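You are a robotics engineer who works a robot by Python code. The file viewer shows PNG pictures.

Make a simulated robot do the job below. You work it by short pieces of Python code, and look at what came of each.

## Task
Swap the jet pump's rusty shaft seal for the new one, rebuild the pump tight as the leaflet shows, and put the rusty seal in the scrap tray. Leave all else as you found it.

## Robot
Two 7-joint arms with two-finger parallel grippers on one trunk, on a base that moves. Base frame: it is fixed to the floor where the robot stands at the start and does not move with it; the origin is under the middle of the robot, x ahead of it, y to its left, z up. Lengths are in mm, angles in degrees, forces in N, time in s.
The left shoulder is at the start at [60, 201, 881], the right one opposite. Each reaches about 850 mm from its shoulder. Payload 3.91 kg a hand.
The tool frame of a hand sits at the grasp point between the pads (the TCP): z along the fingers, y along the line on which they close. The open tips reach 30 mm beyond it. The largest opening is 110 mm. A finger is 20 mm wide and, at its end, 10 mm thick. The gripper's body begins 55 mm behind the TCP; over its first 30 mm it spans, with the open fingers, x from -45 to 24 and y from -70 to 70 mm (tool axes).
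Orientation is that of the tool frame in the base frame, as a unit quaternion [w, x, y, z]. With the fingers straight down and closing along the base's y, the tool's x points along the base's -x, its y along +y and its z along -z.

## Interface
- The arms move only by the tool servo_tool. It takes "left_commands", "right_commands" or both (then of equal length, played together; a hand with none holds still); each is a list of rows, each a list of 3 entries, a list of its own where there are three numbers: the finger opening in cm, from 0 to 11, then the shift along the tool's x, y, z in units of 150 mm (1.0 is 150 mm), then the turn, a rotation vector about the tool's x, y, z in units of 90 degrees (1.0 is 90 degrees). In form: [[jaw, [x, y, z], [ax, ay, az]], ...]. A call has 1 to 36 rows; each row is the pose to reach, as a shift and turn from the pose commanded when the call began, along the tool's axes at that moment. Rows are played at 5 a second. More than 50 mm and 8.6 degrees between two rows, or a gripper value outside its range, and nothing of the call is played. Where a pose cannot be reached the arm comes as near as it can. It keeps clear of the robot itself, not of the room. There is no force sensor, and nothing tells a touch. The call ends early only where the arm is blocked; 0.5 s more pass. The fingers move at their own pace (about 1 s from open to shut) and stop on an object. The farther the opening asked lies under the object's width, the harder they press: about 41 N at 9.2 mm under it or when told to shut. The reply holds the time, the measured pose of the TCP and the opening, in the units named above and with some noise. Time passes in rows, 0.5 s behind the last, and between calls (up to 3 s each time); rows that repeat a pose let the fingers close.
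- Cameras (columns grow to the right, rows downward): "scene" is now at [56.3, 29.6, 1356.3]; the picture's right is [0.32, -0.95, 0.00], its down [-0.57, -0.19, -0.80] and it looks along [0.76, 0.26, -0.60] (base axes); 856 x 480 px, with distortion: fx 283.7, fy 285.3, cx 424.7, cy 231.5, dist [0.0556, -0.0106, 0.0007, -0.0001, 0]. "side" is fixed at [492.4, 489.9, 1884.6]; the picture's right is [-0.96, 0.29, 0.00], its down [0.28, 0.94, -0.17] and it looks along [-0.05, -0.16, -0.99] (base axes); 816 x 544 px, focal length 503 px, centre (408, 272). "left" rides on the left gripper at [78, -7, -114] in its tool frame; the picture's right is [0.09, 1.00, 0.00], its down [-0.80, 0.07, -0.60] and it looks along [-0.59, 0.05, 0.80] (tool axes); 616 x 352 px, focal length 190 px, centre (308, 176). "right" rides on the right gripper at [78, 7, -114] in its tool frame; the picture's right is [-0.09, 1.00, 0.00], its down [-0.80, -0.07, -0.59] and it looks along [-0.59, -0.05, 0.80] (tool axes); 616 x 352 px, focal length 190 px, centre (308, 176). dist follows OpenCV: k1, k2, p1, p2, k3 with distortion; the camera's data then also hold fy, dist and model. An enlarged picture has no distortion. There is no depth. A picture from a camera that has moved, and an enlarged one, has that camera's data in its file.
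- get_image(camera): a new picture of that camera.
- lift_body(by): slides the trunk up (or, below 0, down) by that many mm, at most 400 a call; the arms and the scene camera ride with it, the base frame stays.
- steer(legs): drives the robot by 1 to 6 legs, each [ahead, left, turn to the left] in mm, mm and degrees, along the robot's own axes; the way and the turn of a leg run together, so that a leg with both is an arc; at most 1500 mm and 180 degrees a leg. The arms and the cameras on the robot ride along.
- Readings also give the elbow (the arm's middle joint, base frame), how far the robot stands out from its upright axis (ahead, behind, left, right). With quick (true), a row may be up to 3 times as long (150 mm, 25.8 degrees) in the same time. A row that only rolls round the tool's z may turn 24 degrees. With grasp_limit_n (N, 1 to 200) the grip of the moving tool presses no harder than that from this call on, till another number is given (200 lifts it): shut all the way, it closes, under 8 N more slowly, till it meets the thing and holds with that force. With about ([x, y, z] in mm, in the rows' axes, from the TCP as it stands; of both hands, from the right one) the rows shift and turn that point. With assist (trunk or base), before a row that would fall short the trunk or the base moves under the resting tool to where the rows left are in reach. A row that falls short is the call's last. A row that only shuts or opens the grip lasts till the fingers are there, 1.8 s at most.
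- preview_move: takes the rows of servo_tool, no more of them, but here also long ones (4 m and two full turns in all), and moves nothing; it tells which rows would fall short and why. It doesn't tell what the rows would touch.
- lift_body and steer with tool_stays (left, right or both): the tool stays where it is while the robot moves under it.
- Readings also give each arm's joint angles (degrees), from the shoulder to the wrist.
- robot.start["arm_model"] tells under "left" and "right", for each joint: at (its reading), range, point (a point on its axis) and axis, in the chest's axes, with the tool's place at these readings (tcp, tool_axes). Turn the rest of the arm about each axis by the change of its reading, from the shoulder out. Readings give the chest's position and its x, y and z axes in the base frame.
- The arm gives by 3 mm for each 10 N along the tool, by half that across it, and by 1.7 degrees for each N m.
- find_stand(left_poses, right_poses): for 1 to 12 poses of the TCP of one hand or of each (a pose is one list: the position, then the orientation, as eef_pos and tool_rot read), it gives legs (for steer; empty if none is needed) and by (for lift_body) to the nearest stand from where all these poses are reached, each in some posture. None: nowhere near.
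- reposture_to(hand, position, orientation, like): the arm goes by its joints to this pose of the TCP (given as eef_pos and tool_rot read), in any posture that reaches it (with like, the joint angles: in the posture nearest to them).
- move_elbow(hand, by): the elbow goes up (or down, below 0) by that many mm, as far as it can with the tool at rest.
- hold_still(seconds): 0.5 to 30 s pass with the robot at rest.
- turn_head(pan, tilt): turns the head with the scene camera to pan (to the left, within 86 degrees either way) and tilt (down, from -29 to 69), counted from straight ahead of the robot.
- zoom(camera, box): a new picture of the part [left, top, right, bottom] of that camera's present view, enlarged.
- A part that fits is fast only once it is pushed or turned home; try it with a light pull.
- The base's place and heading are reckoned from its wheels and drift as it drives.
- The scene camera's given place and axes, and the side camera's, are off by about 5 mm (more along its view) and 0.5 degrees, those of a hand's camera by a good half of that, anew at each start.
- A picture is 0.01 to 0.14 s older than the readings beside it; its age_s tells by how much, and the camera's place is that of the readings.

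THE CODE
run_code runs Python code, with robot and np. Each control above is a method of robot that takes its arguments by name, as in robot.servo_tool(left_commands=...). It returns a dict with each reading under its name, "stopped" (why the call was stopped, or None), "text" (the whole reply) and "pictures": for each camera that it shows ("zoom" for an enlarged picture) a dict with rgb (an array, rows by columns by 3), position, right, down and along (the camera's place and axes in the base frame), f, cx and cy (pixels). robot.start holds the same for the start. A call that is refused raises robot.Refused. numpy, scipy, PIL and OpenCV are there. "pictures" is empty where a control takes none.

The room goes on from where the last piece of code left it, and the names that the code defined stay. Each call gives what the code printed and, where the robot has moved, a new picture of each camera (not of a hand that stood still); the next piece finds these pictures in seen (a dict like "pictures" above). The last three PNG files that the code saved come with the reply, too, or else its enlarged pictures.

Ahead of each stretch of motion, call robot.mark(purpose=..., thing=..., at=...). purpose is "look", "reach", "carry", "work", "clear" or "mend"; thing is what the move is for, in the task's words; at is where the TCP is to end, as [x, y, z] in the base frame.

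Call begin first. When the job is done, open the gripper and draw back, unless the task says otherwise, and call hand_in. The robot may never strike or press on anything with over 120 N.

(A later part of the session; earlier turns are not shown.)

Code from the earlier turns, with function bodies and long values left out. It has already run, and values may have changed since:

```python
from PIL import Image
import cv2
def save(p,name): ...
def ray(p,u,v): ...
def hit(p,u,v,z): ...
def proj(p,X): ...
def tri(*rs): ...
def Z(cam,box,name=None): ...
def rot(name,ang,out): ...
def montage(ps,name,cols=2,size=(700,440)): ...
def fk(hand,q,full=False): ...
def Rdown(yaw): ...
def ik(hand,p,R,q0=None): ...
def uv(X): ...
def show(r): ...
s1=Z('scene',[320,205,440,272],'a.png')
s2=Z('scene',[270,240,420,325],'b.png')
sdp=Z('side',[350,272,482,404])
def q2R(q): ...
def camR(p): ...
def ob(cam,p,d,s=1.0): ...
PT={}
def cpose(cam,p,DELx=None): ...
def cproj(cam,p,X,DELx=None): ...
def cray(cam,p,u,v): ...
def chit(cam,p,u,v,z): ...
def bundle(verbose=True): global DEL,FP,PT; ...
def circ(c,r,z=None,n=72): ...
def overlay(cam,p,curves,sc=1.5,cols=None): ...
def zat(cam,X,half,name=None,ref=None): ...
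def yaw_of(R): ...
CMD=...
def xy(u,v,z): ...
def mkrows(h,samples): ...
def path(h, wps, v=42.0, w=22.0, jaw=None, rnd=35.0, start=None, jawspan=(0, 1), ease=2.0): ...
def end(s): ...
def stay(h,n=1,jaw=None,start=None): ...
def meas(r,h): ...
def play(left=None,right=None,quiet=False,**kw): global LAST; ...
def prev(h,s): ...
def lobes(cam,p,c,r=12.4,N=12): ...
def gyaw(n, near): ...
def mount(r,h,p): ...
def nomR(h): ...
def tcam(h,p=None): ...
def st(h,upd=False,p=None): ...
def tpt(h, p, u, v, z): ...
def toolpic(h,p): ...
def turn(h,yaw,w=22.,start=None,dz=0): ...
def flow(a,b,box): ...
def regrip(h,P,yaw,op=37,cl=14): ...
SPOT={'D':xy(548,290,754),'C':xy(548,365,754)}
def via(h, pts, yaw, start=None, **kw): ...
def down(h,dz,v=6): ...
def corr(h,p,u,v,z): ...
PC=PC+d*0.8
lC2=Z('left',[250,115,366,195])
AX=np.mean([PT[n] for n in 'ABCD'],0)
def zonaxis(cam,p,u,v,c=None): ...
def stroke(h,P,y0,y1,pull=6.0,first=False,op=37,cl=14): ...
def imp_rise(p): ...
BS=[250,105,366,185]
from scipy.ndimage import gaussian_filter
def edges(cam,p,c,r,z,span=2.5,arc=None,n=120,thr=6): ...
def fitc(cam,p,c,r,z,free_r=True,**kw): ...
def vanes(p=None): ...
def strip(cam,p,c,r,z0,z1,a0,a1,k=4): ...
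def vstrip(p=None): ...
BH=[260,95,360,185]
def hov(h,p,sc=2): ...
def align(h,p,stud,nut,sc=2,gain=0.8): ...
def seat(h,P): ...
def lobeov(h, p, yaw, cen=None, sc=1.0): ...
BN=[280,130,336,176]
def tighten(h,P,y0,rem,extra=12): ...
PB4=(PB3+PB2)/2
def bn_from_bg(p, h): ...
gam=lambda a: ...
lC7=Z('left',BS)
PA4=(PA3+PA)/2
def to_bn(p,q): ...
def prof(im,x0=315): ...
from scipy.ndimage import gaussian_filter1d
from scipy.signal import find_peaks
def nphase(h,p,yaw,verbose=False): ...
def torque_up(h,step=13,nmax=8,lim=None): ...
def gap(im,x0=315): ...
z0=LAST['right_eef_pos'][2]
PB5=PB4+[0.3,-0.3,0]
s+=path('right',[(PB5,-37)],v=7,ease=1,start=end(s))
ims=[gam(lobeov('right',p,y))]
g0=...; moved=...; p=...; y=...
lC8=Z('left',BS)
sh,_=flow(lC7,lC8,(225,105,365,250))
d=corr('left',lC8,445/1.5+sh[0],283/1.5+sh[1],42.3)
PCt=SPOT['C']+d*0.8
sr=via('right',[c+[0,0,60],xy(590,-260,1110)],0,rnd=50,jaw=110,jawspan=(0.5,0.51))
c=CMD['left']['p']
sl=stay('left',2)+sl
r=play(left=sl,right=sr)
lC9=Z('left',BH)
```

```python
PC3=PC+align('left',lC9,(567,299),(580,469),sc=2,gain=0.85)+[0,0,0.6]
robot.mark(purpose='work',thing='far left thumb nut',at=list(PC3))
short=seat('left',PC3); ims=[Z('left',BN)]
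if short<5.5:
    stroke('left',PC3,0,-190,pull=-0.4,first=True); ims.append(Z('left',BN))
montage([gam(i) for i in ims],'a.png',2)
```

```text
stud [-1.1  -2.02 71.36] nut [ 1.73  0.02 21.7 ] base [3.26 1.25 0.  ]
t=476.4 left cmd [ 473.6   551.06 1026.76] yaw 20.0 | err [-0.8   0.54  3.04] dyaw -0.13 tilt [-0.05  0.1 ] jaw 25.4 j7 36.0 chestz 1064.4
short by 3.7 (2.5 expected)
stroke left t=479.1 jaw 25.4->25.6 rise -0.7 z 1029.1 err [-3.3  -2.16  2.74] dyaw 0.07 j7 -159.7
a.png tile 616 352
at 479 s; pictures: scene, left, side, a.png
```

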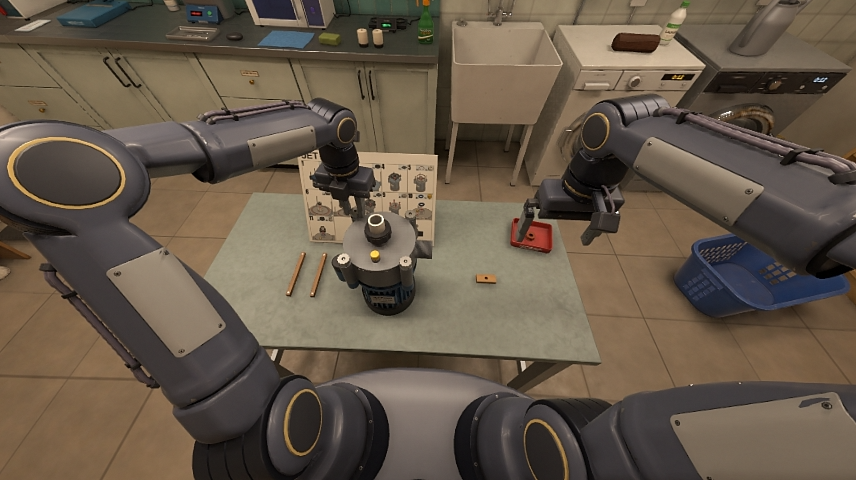

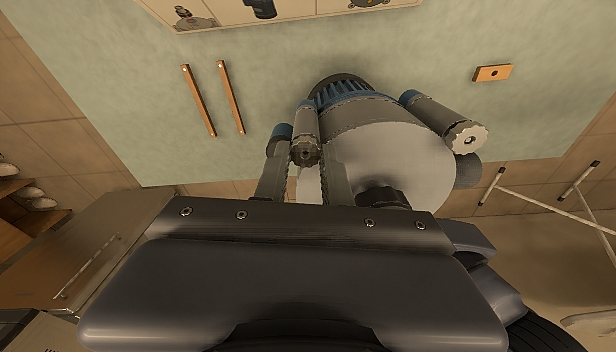

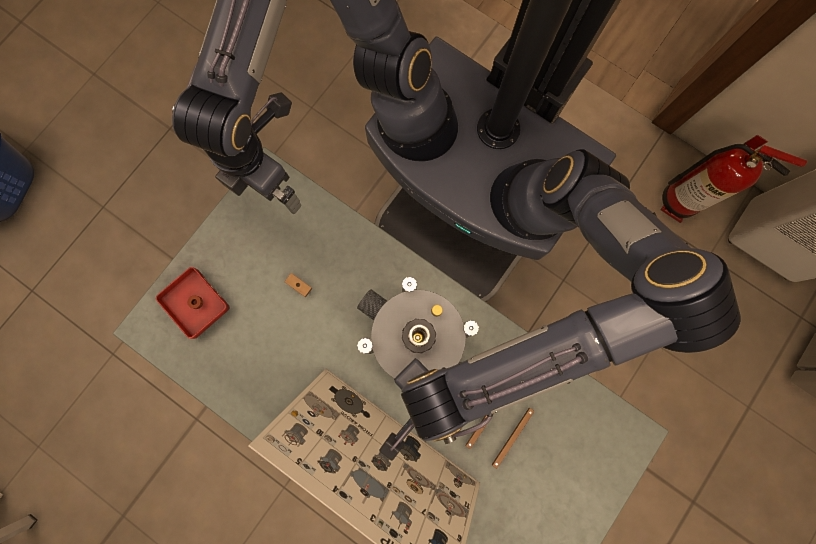

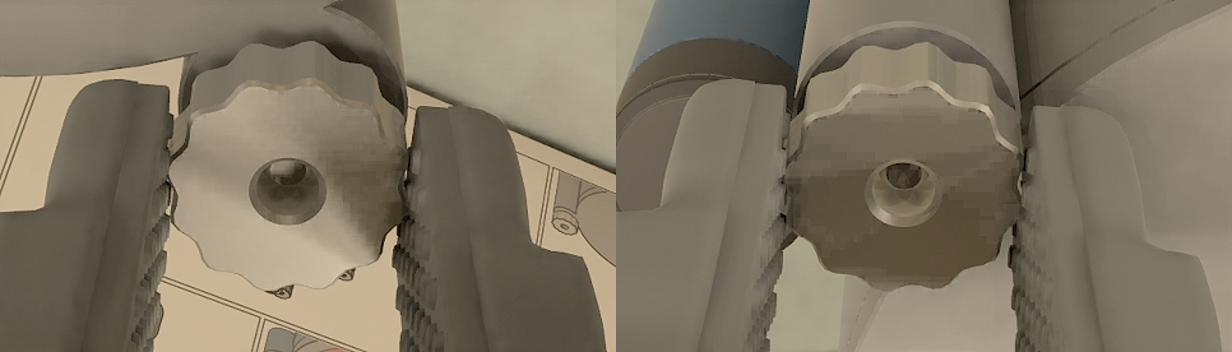

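```python
PC4=np.array([471.7,550.0,1025.66])
stroke('left',PC4+[0,0,2.4],140,-190,pull=-0.95)
stroke('left',PC4+[0,0,1.5],140,-190,pull=-0.95)
p=Z('left',BN); nphase('left',p,-190,True); ims=[gam(p)]
r=play(left=regrip('left',PC4+[0,0,0.6],110),quiet=True); p=Z('left',BN); g0,_=nphase('left',p,110,True)
r=play(left=turn('left',-105,w=23.5,dz=-0.6)); p=Z('left',BN); g0,_=nphase('left',p,-105,True); ims.append(gam(p))
y=-105
for k in range(4):
    y-=20; r=play(left=turn('left',y,w=8),quiet=True); p=Z('left',BN); g,past=nphase('left',p,y); ims.append(gam(p))
    slip=(g0-g+5)%30-5; g0=g; lag=meas(r,'left')[1]-y
    print(f"yaw {y}: slip {slip:.1f} past {past:.1f} lag {lag:.2f} jaw {r['left_gripper_width']}")
    if lag>0.7 and k>=1: break
ims.append(gam(to_bn(lC2,p)))
montage([i[:,130:450] for i in ims],'a.png',4)
```

```text
stroke left t=487.7 jaw 25.2->25.2 rise -1.8 z 1027.0 err [-0.3  -0.9  -0.11] dyaw -0.26 j7 -159.5
stroke left t=496.6 jaw 24.3->23.9 rise 0.7 z 1027.7 err [-1.1  -0.1   1.49] dyaw -0.15 j7 -159.5
   yaw -190: in-grip phase 6.7, centre [-1.05 -0.07], r 12.31, clockwise past first phase 1.8
   yaw 110: in-grip phase 7.2, centre [-1.82  0.01], r 12.32, clockwise past first phase 2.2
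t=504.0 left cmd [ 471.7   550.   1025.66] yaw -105.0 | err [-1.8   0.9  -0.56] dyaw 0.17 tilt [0.06 0.09] jaw 25.5 j7 -79.6 chestz 1063.2
   yaw -105: in-grip phase 7.2, centre [-1.84  0.01], r 12.35, clockwise past first phase 7.3
yaw -125: slip 0.2 past -2.9 lag 0.19 jaw 25.5
yaw -145: slip -0.2 past -12.7 lag 0.59 jaw 25.5
yaw -165: slip -0.2 past 7.5 lag 0.71 jaw 25.5
a.png tile 320 352
at 508 s; pictures: scene, left, side, a.png
```

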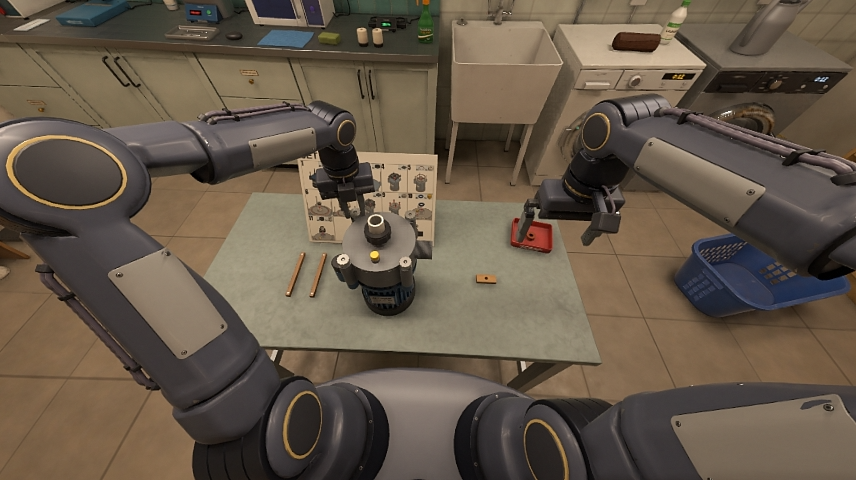

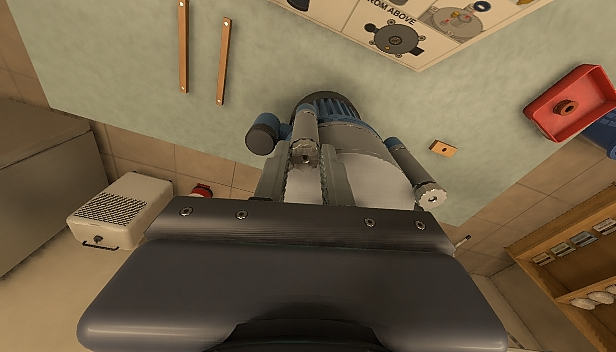

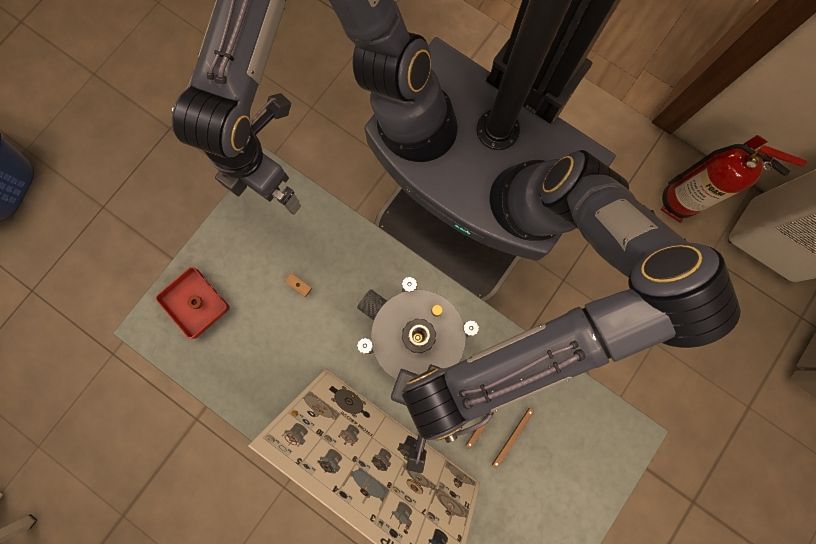

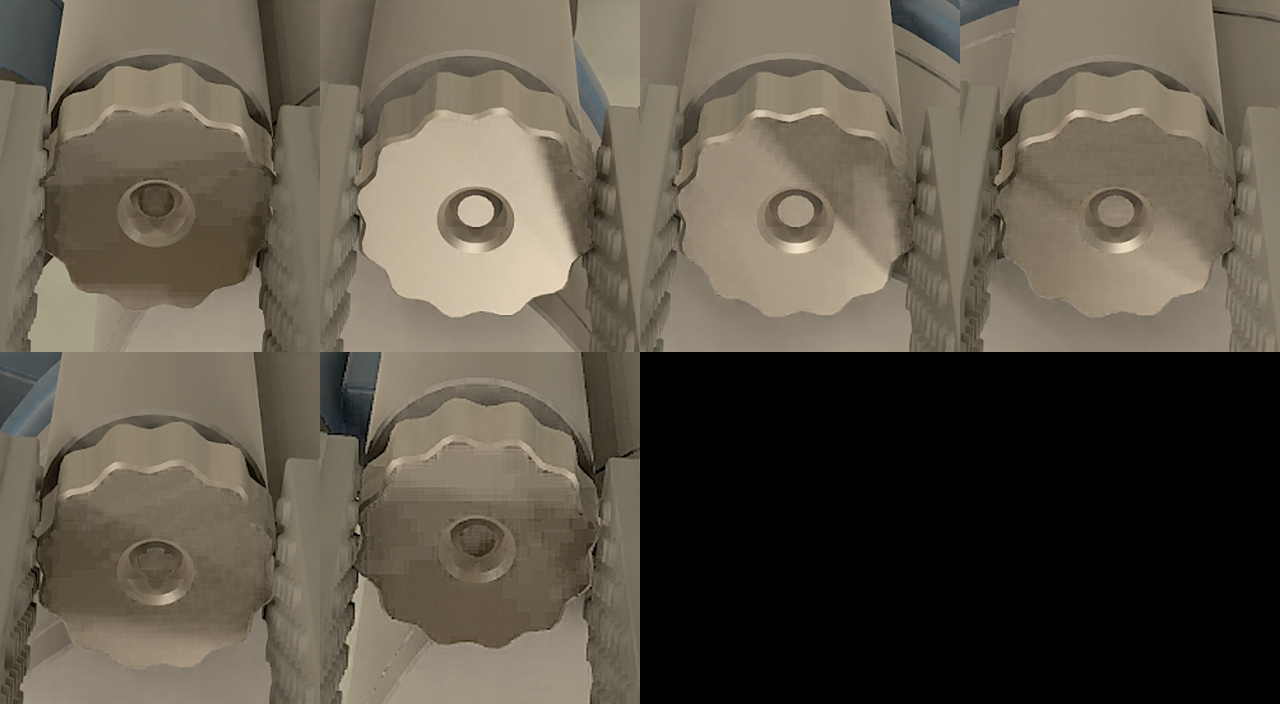

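```python
def gap2(im,x0,y0=150,y1=275,hh=3):
    g=gaussian_filter1d(im.astype(float).mean(2)[y0:y1,x0-3:x0+4].mean(1),1.0,order=1); out=[]
    for i in find_peaks(np.abs(g),height=hh)[0]:
        a=np.abs(g[i-1:i+2]); out.append((float(round(y0+i+0.5*(a[0]-a[2])/(a[0]-2*a[1]+a[2]),1)),float(round(g[i],1))))
    return out
for i in ims: print(gap2(i,286))
```

```text
[(168.0, -5.4), (179.2, 18.1), (182.3, -25.8), (185.6, 7.2), (216.5, 6.8), (227.9, 7.4), (246.5, -11.8)]
[(188.2, -25.5), (194.9, 46.9), (226.5, -49.3), (236.8, 6.3), (242.5, 34.0), (252.9, -7.3)]
[(188.6, -21.2), (195.0, 27.9), (226.5, -28.9), (237.1, 6.3), (242.6, 36.3), (253.0, -22.9)]
[(185.9, 6.9), (188.7, -17.1), (195.0, 16.4), (226.7, -19.4), (237.4, 6.3), (242.5, 25.5), (253.0, -18.5)]
[(186.2, 4.2), (188.7, -20.7), (195.1, 11.1), (237.3, 6.8), (242.6, 8.5), (252.9, -20.0), (262.5, 3.6)]
[(162.6, 10.1), (166.0, -26.6), (172.5, 8.8), (193.9, -4.2), (197.2, -4.2), (201.0, -9.3), (204.2, 15.7), (210.9, 3.6), (214.9, 3.3), (230.5, -5.7)]
at 508 s; pictures: none, as the robot has not moved
```

```python
c=CMD['left']['p']; T=xy(560,380,1110)
robot.mark(purpose='clear',thing='far left thumb nut',at=list(T))
r=play(left=stay('left',1,jaw=42),quiet=True)
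r=play(left=path('left',[(c+[0,0,60],-150),(T,-30)],rnd=45,jaw=110,jawspan=(0.45,0.46)))
sF=Z('scene',[320,205,440,272]); dF=Z('side',[350,272,482,404]); sF2=Z('scene',[270,240,420,325])
montage([sF,s1,sF2,s2],'a.png'); montage([dF,sdp],'b.png')
rF=Z('right',[420,30,616,200]); sT2=Z('scene',[500,210,565,260]); montage([rF,sT2],'c.png')
```

```text
t=513.0 left cmd [ 212.95  642.38 1110.  ] yaw -30.0 | err [-0.95 -0.98 -0.7 ] dyaw -0.10 tilt [ 0.01 -0.23] jaw 110.0 j7 -49.3 chestz 1063.3
a.png tile 856 479
b.png tile 816 544
c.png tile 856 479
at 513 s; pictures: scene, left, side, a.png, b.png, c.png
```

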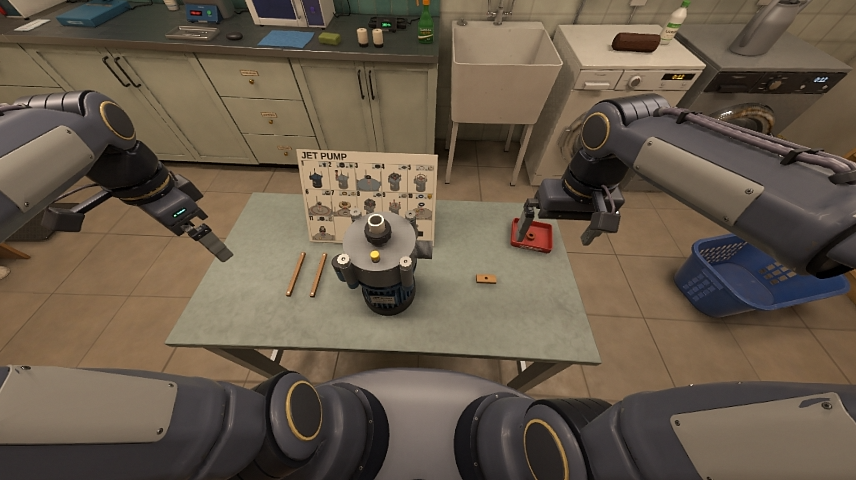

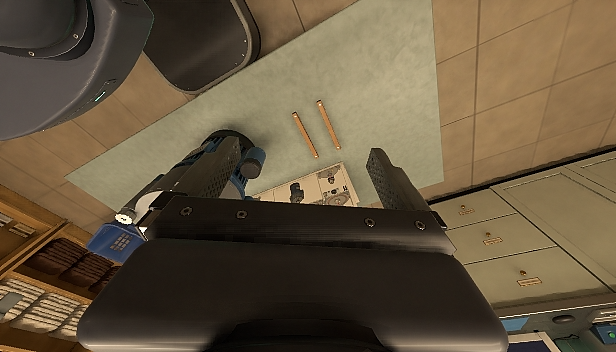

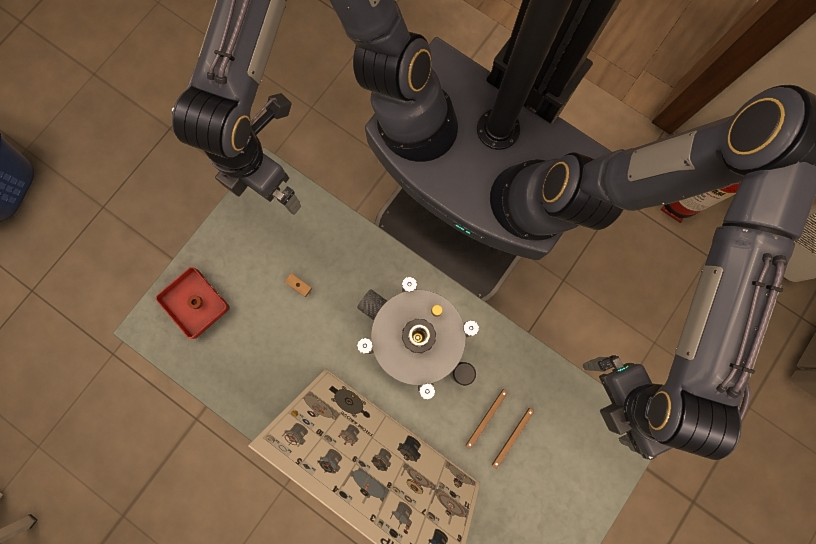

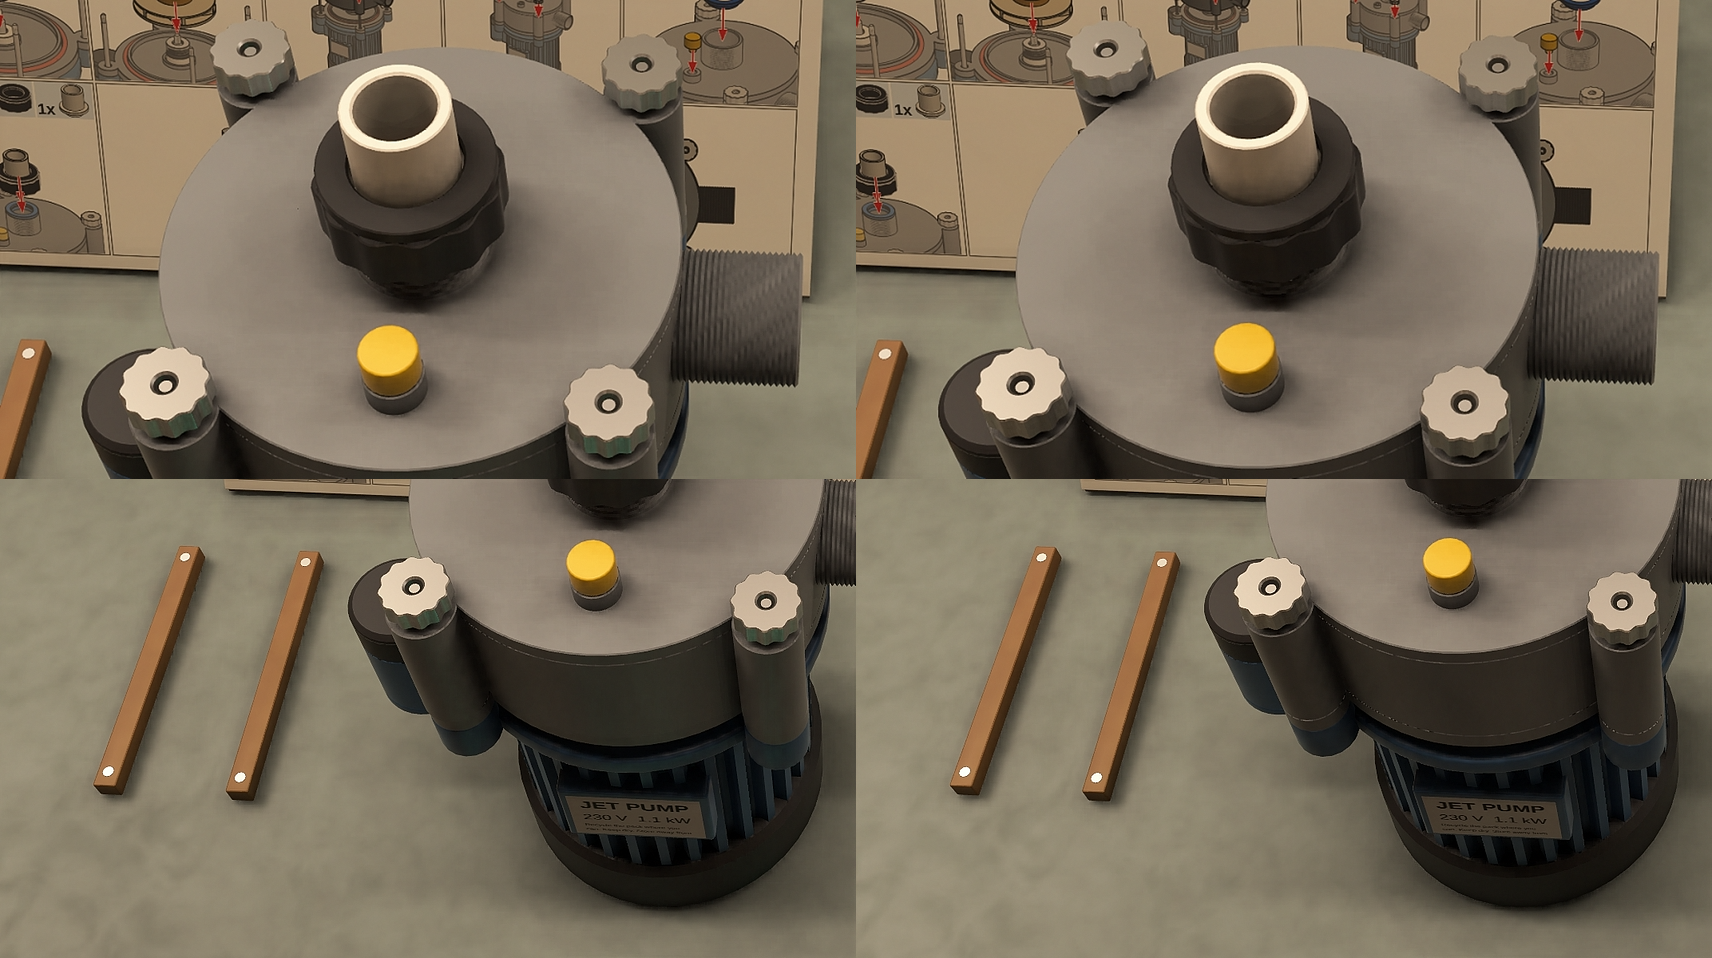

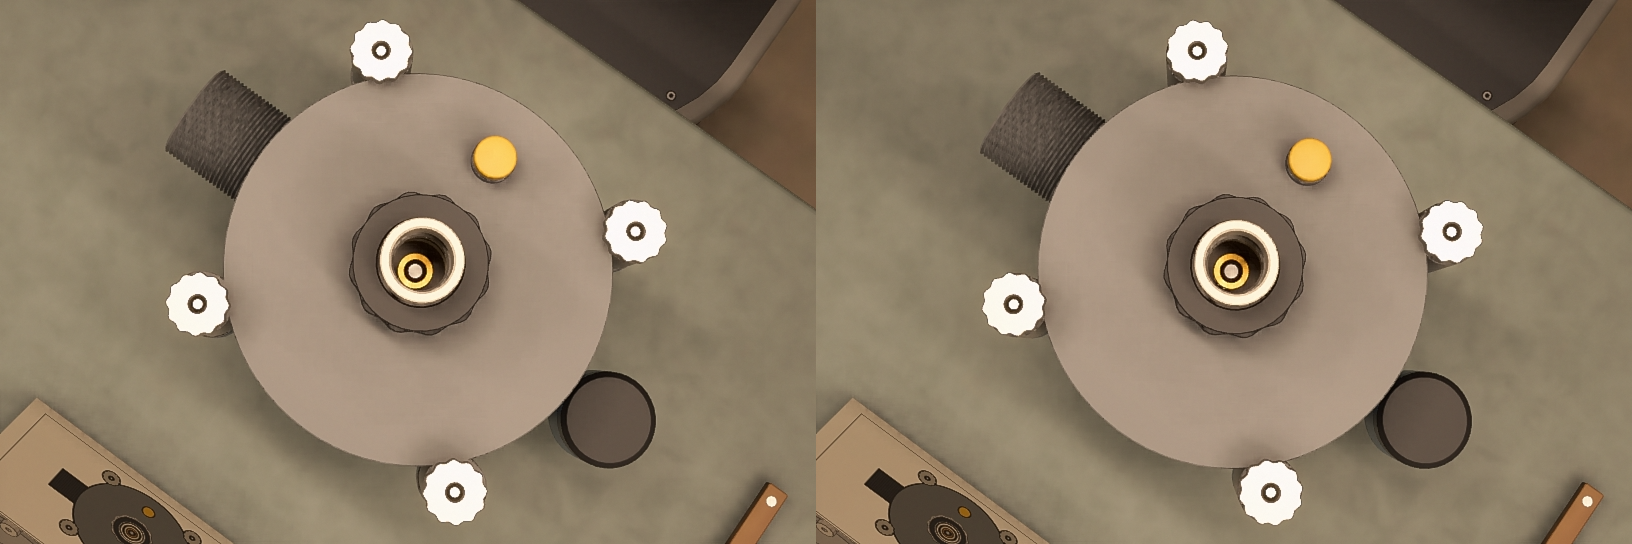

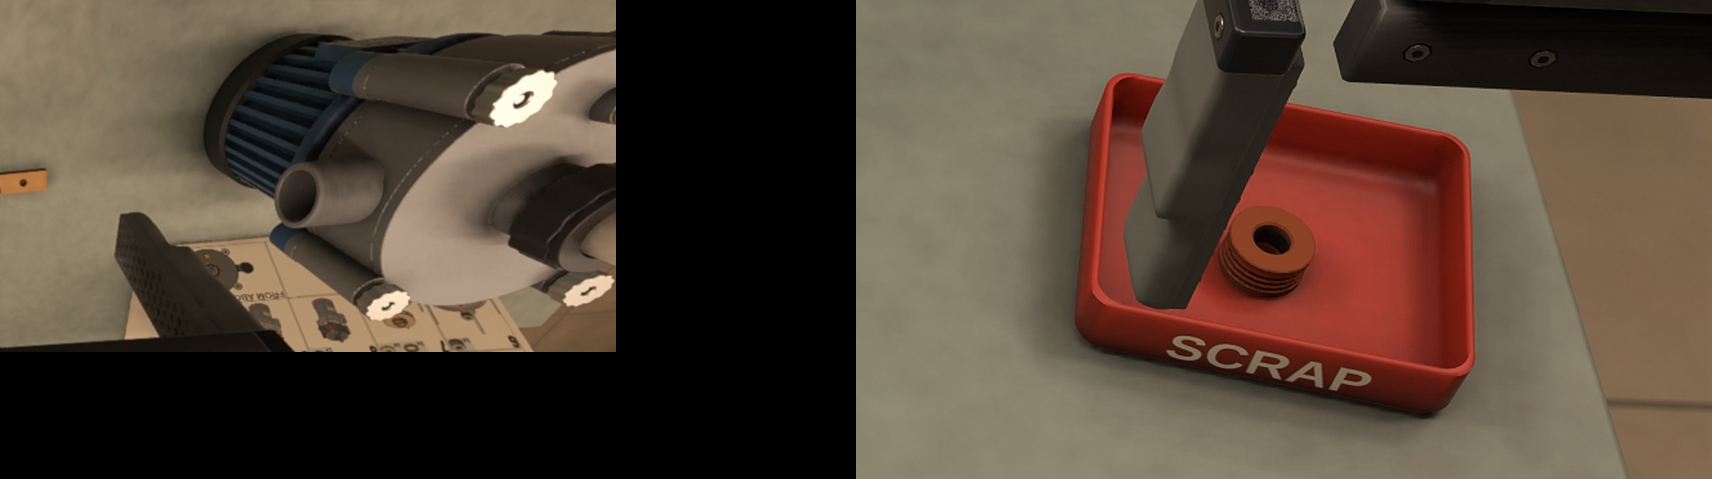

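```python
print('casing now',fitc('side',dF,AX,82,989.5),'first',fitc('side',sdp,AX,82,989.5))
def cen(p,X,R=9):
    w=cproj('scene',p,X); return w
for n,(u,v) in {'A':(609,402),'B':(641,65),'C':(250,49),'D':(165,384)}.items():
    u=int(u);v=int(v)
    st_,m=flow(s1,sF,(u-8,v-5,u+9,v+10)) if False else (None,None)
    A=cv2.cvtColor(s1['rgb'],cv2.COLOR_RGB2GRAY).astype(np.float32); B=cv2.cvtColor(sF['rgb'],cv2.COLOR_RGB2GRAY).astype(np.float32)
    a=cv2.resize(A[v-22:v+22,u-22:u+22],None,fx=8,fy=8,interpolation=cv2.INTER_CUBIC); b=cv2.resize(B[v-22:v+22,u-22:u+22],None,fx=8,fy=8,interpolation=cv2.INTER_CUBIC)
    globals()['cmp'+n]=np.vstack([a,b])
Image.fromarray(np.hstack([globals()['cmp'+n] for n in 'ABCD']).clip(0,255).astype(np.uint8)).save('a.png')
def radial(p,c0,rs):
    g=gaussian_filter(p['rgb'].astype(float).mean(2),0.7); return g
for n in 'ABCD':
    out=[]
    for p in (s1,sF):
        a,_,_=fitc('scene',p,PT[n],2.1,1002.3,span=0.9,thr=4); b,_,_=fitc('scene',p,PT[n],4.0,1004.55,span=0.8,thr=4)
        o,_=cpose('scene',p); h=PT[n][:2]-o[:2]; k=np.linalg.norm(h)/(o[2]-1003); out.append(((b-a)[:2]@h/np.linalg.norm(h))/k)
    print(n,'nut height change %.2f mm'%(out[1]-out[0]))
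```

```text
casing now (array([-0.59, -0.87,  0.29]), 99, 118) first (array([ 0.28, -0.07,  0.29]), 98, 120)
A nut height change -0.23 mm
B nut height change 0.13 mm
C nut height change 0.58 mm
D nut height change -0.03 mm
at 513 s; pictures: a.png
```

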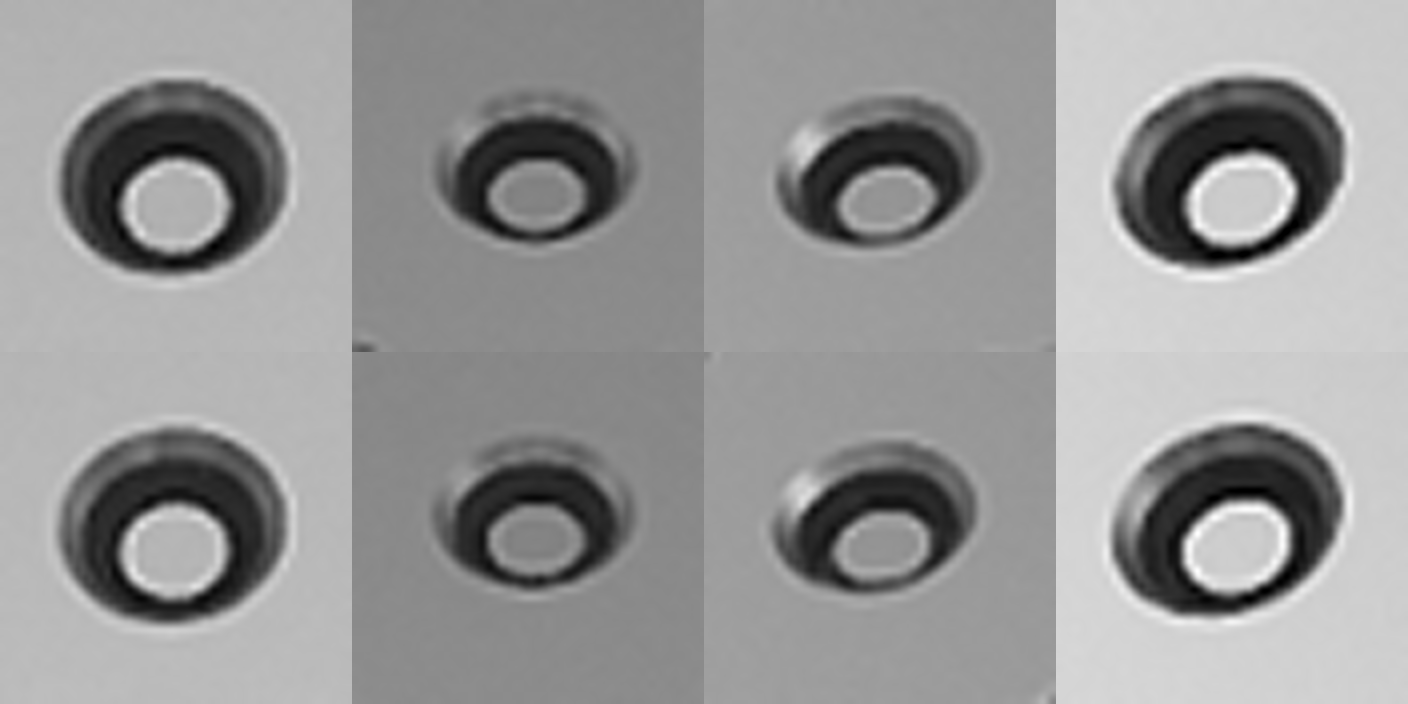

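Request:
hand_in()

```text
Handed in.
```

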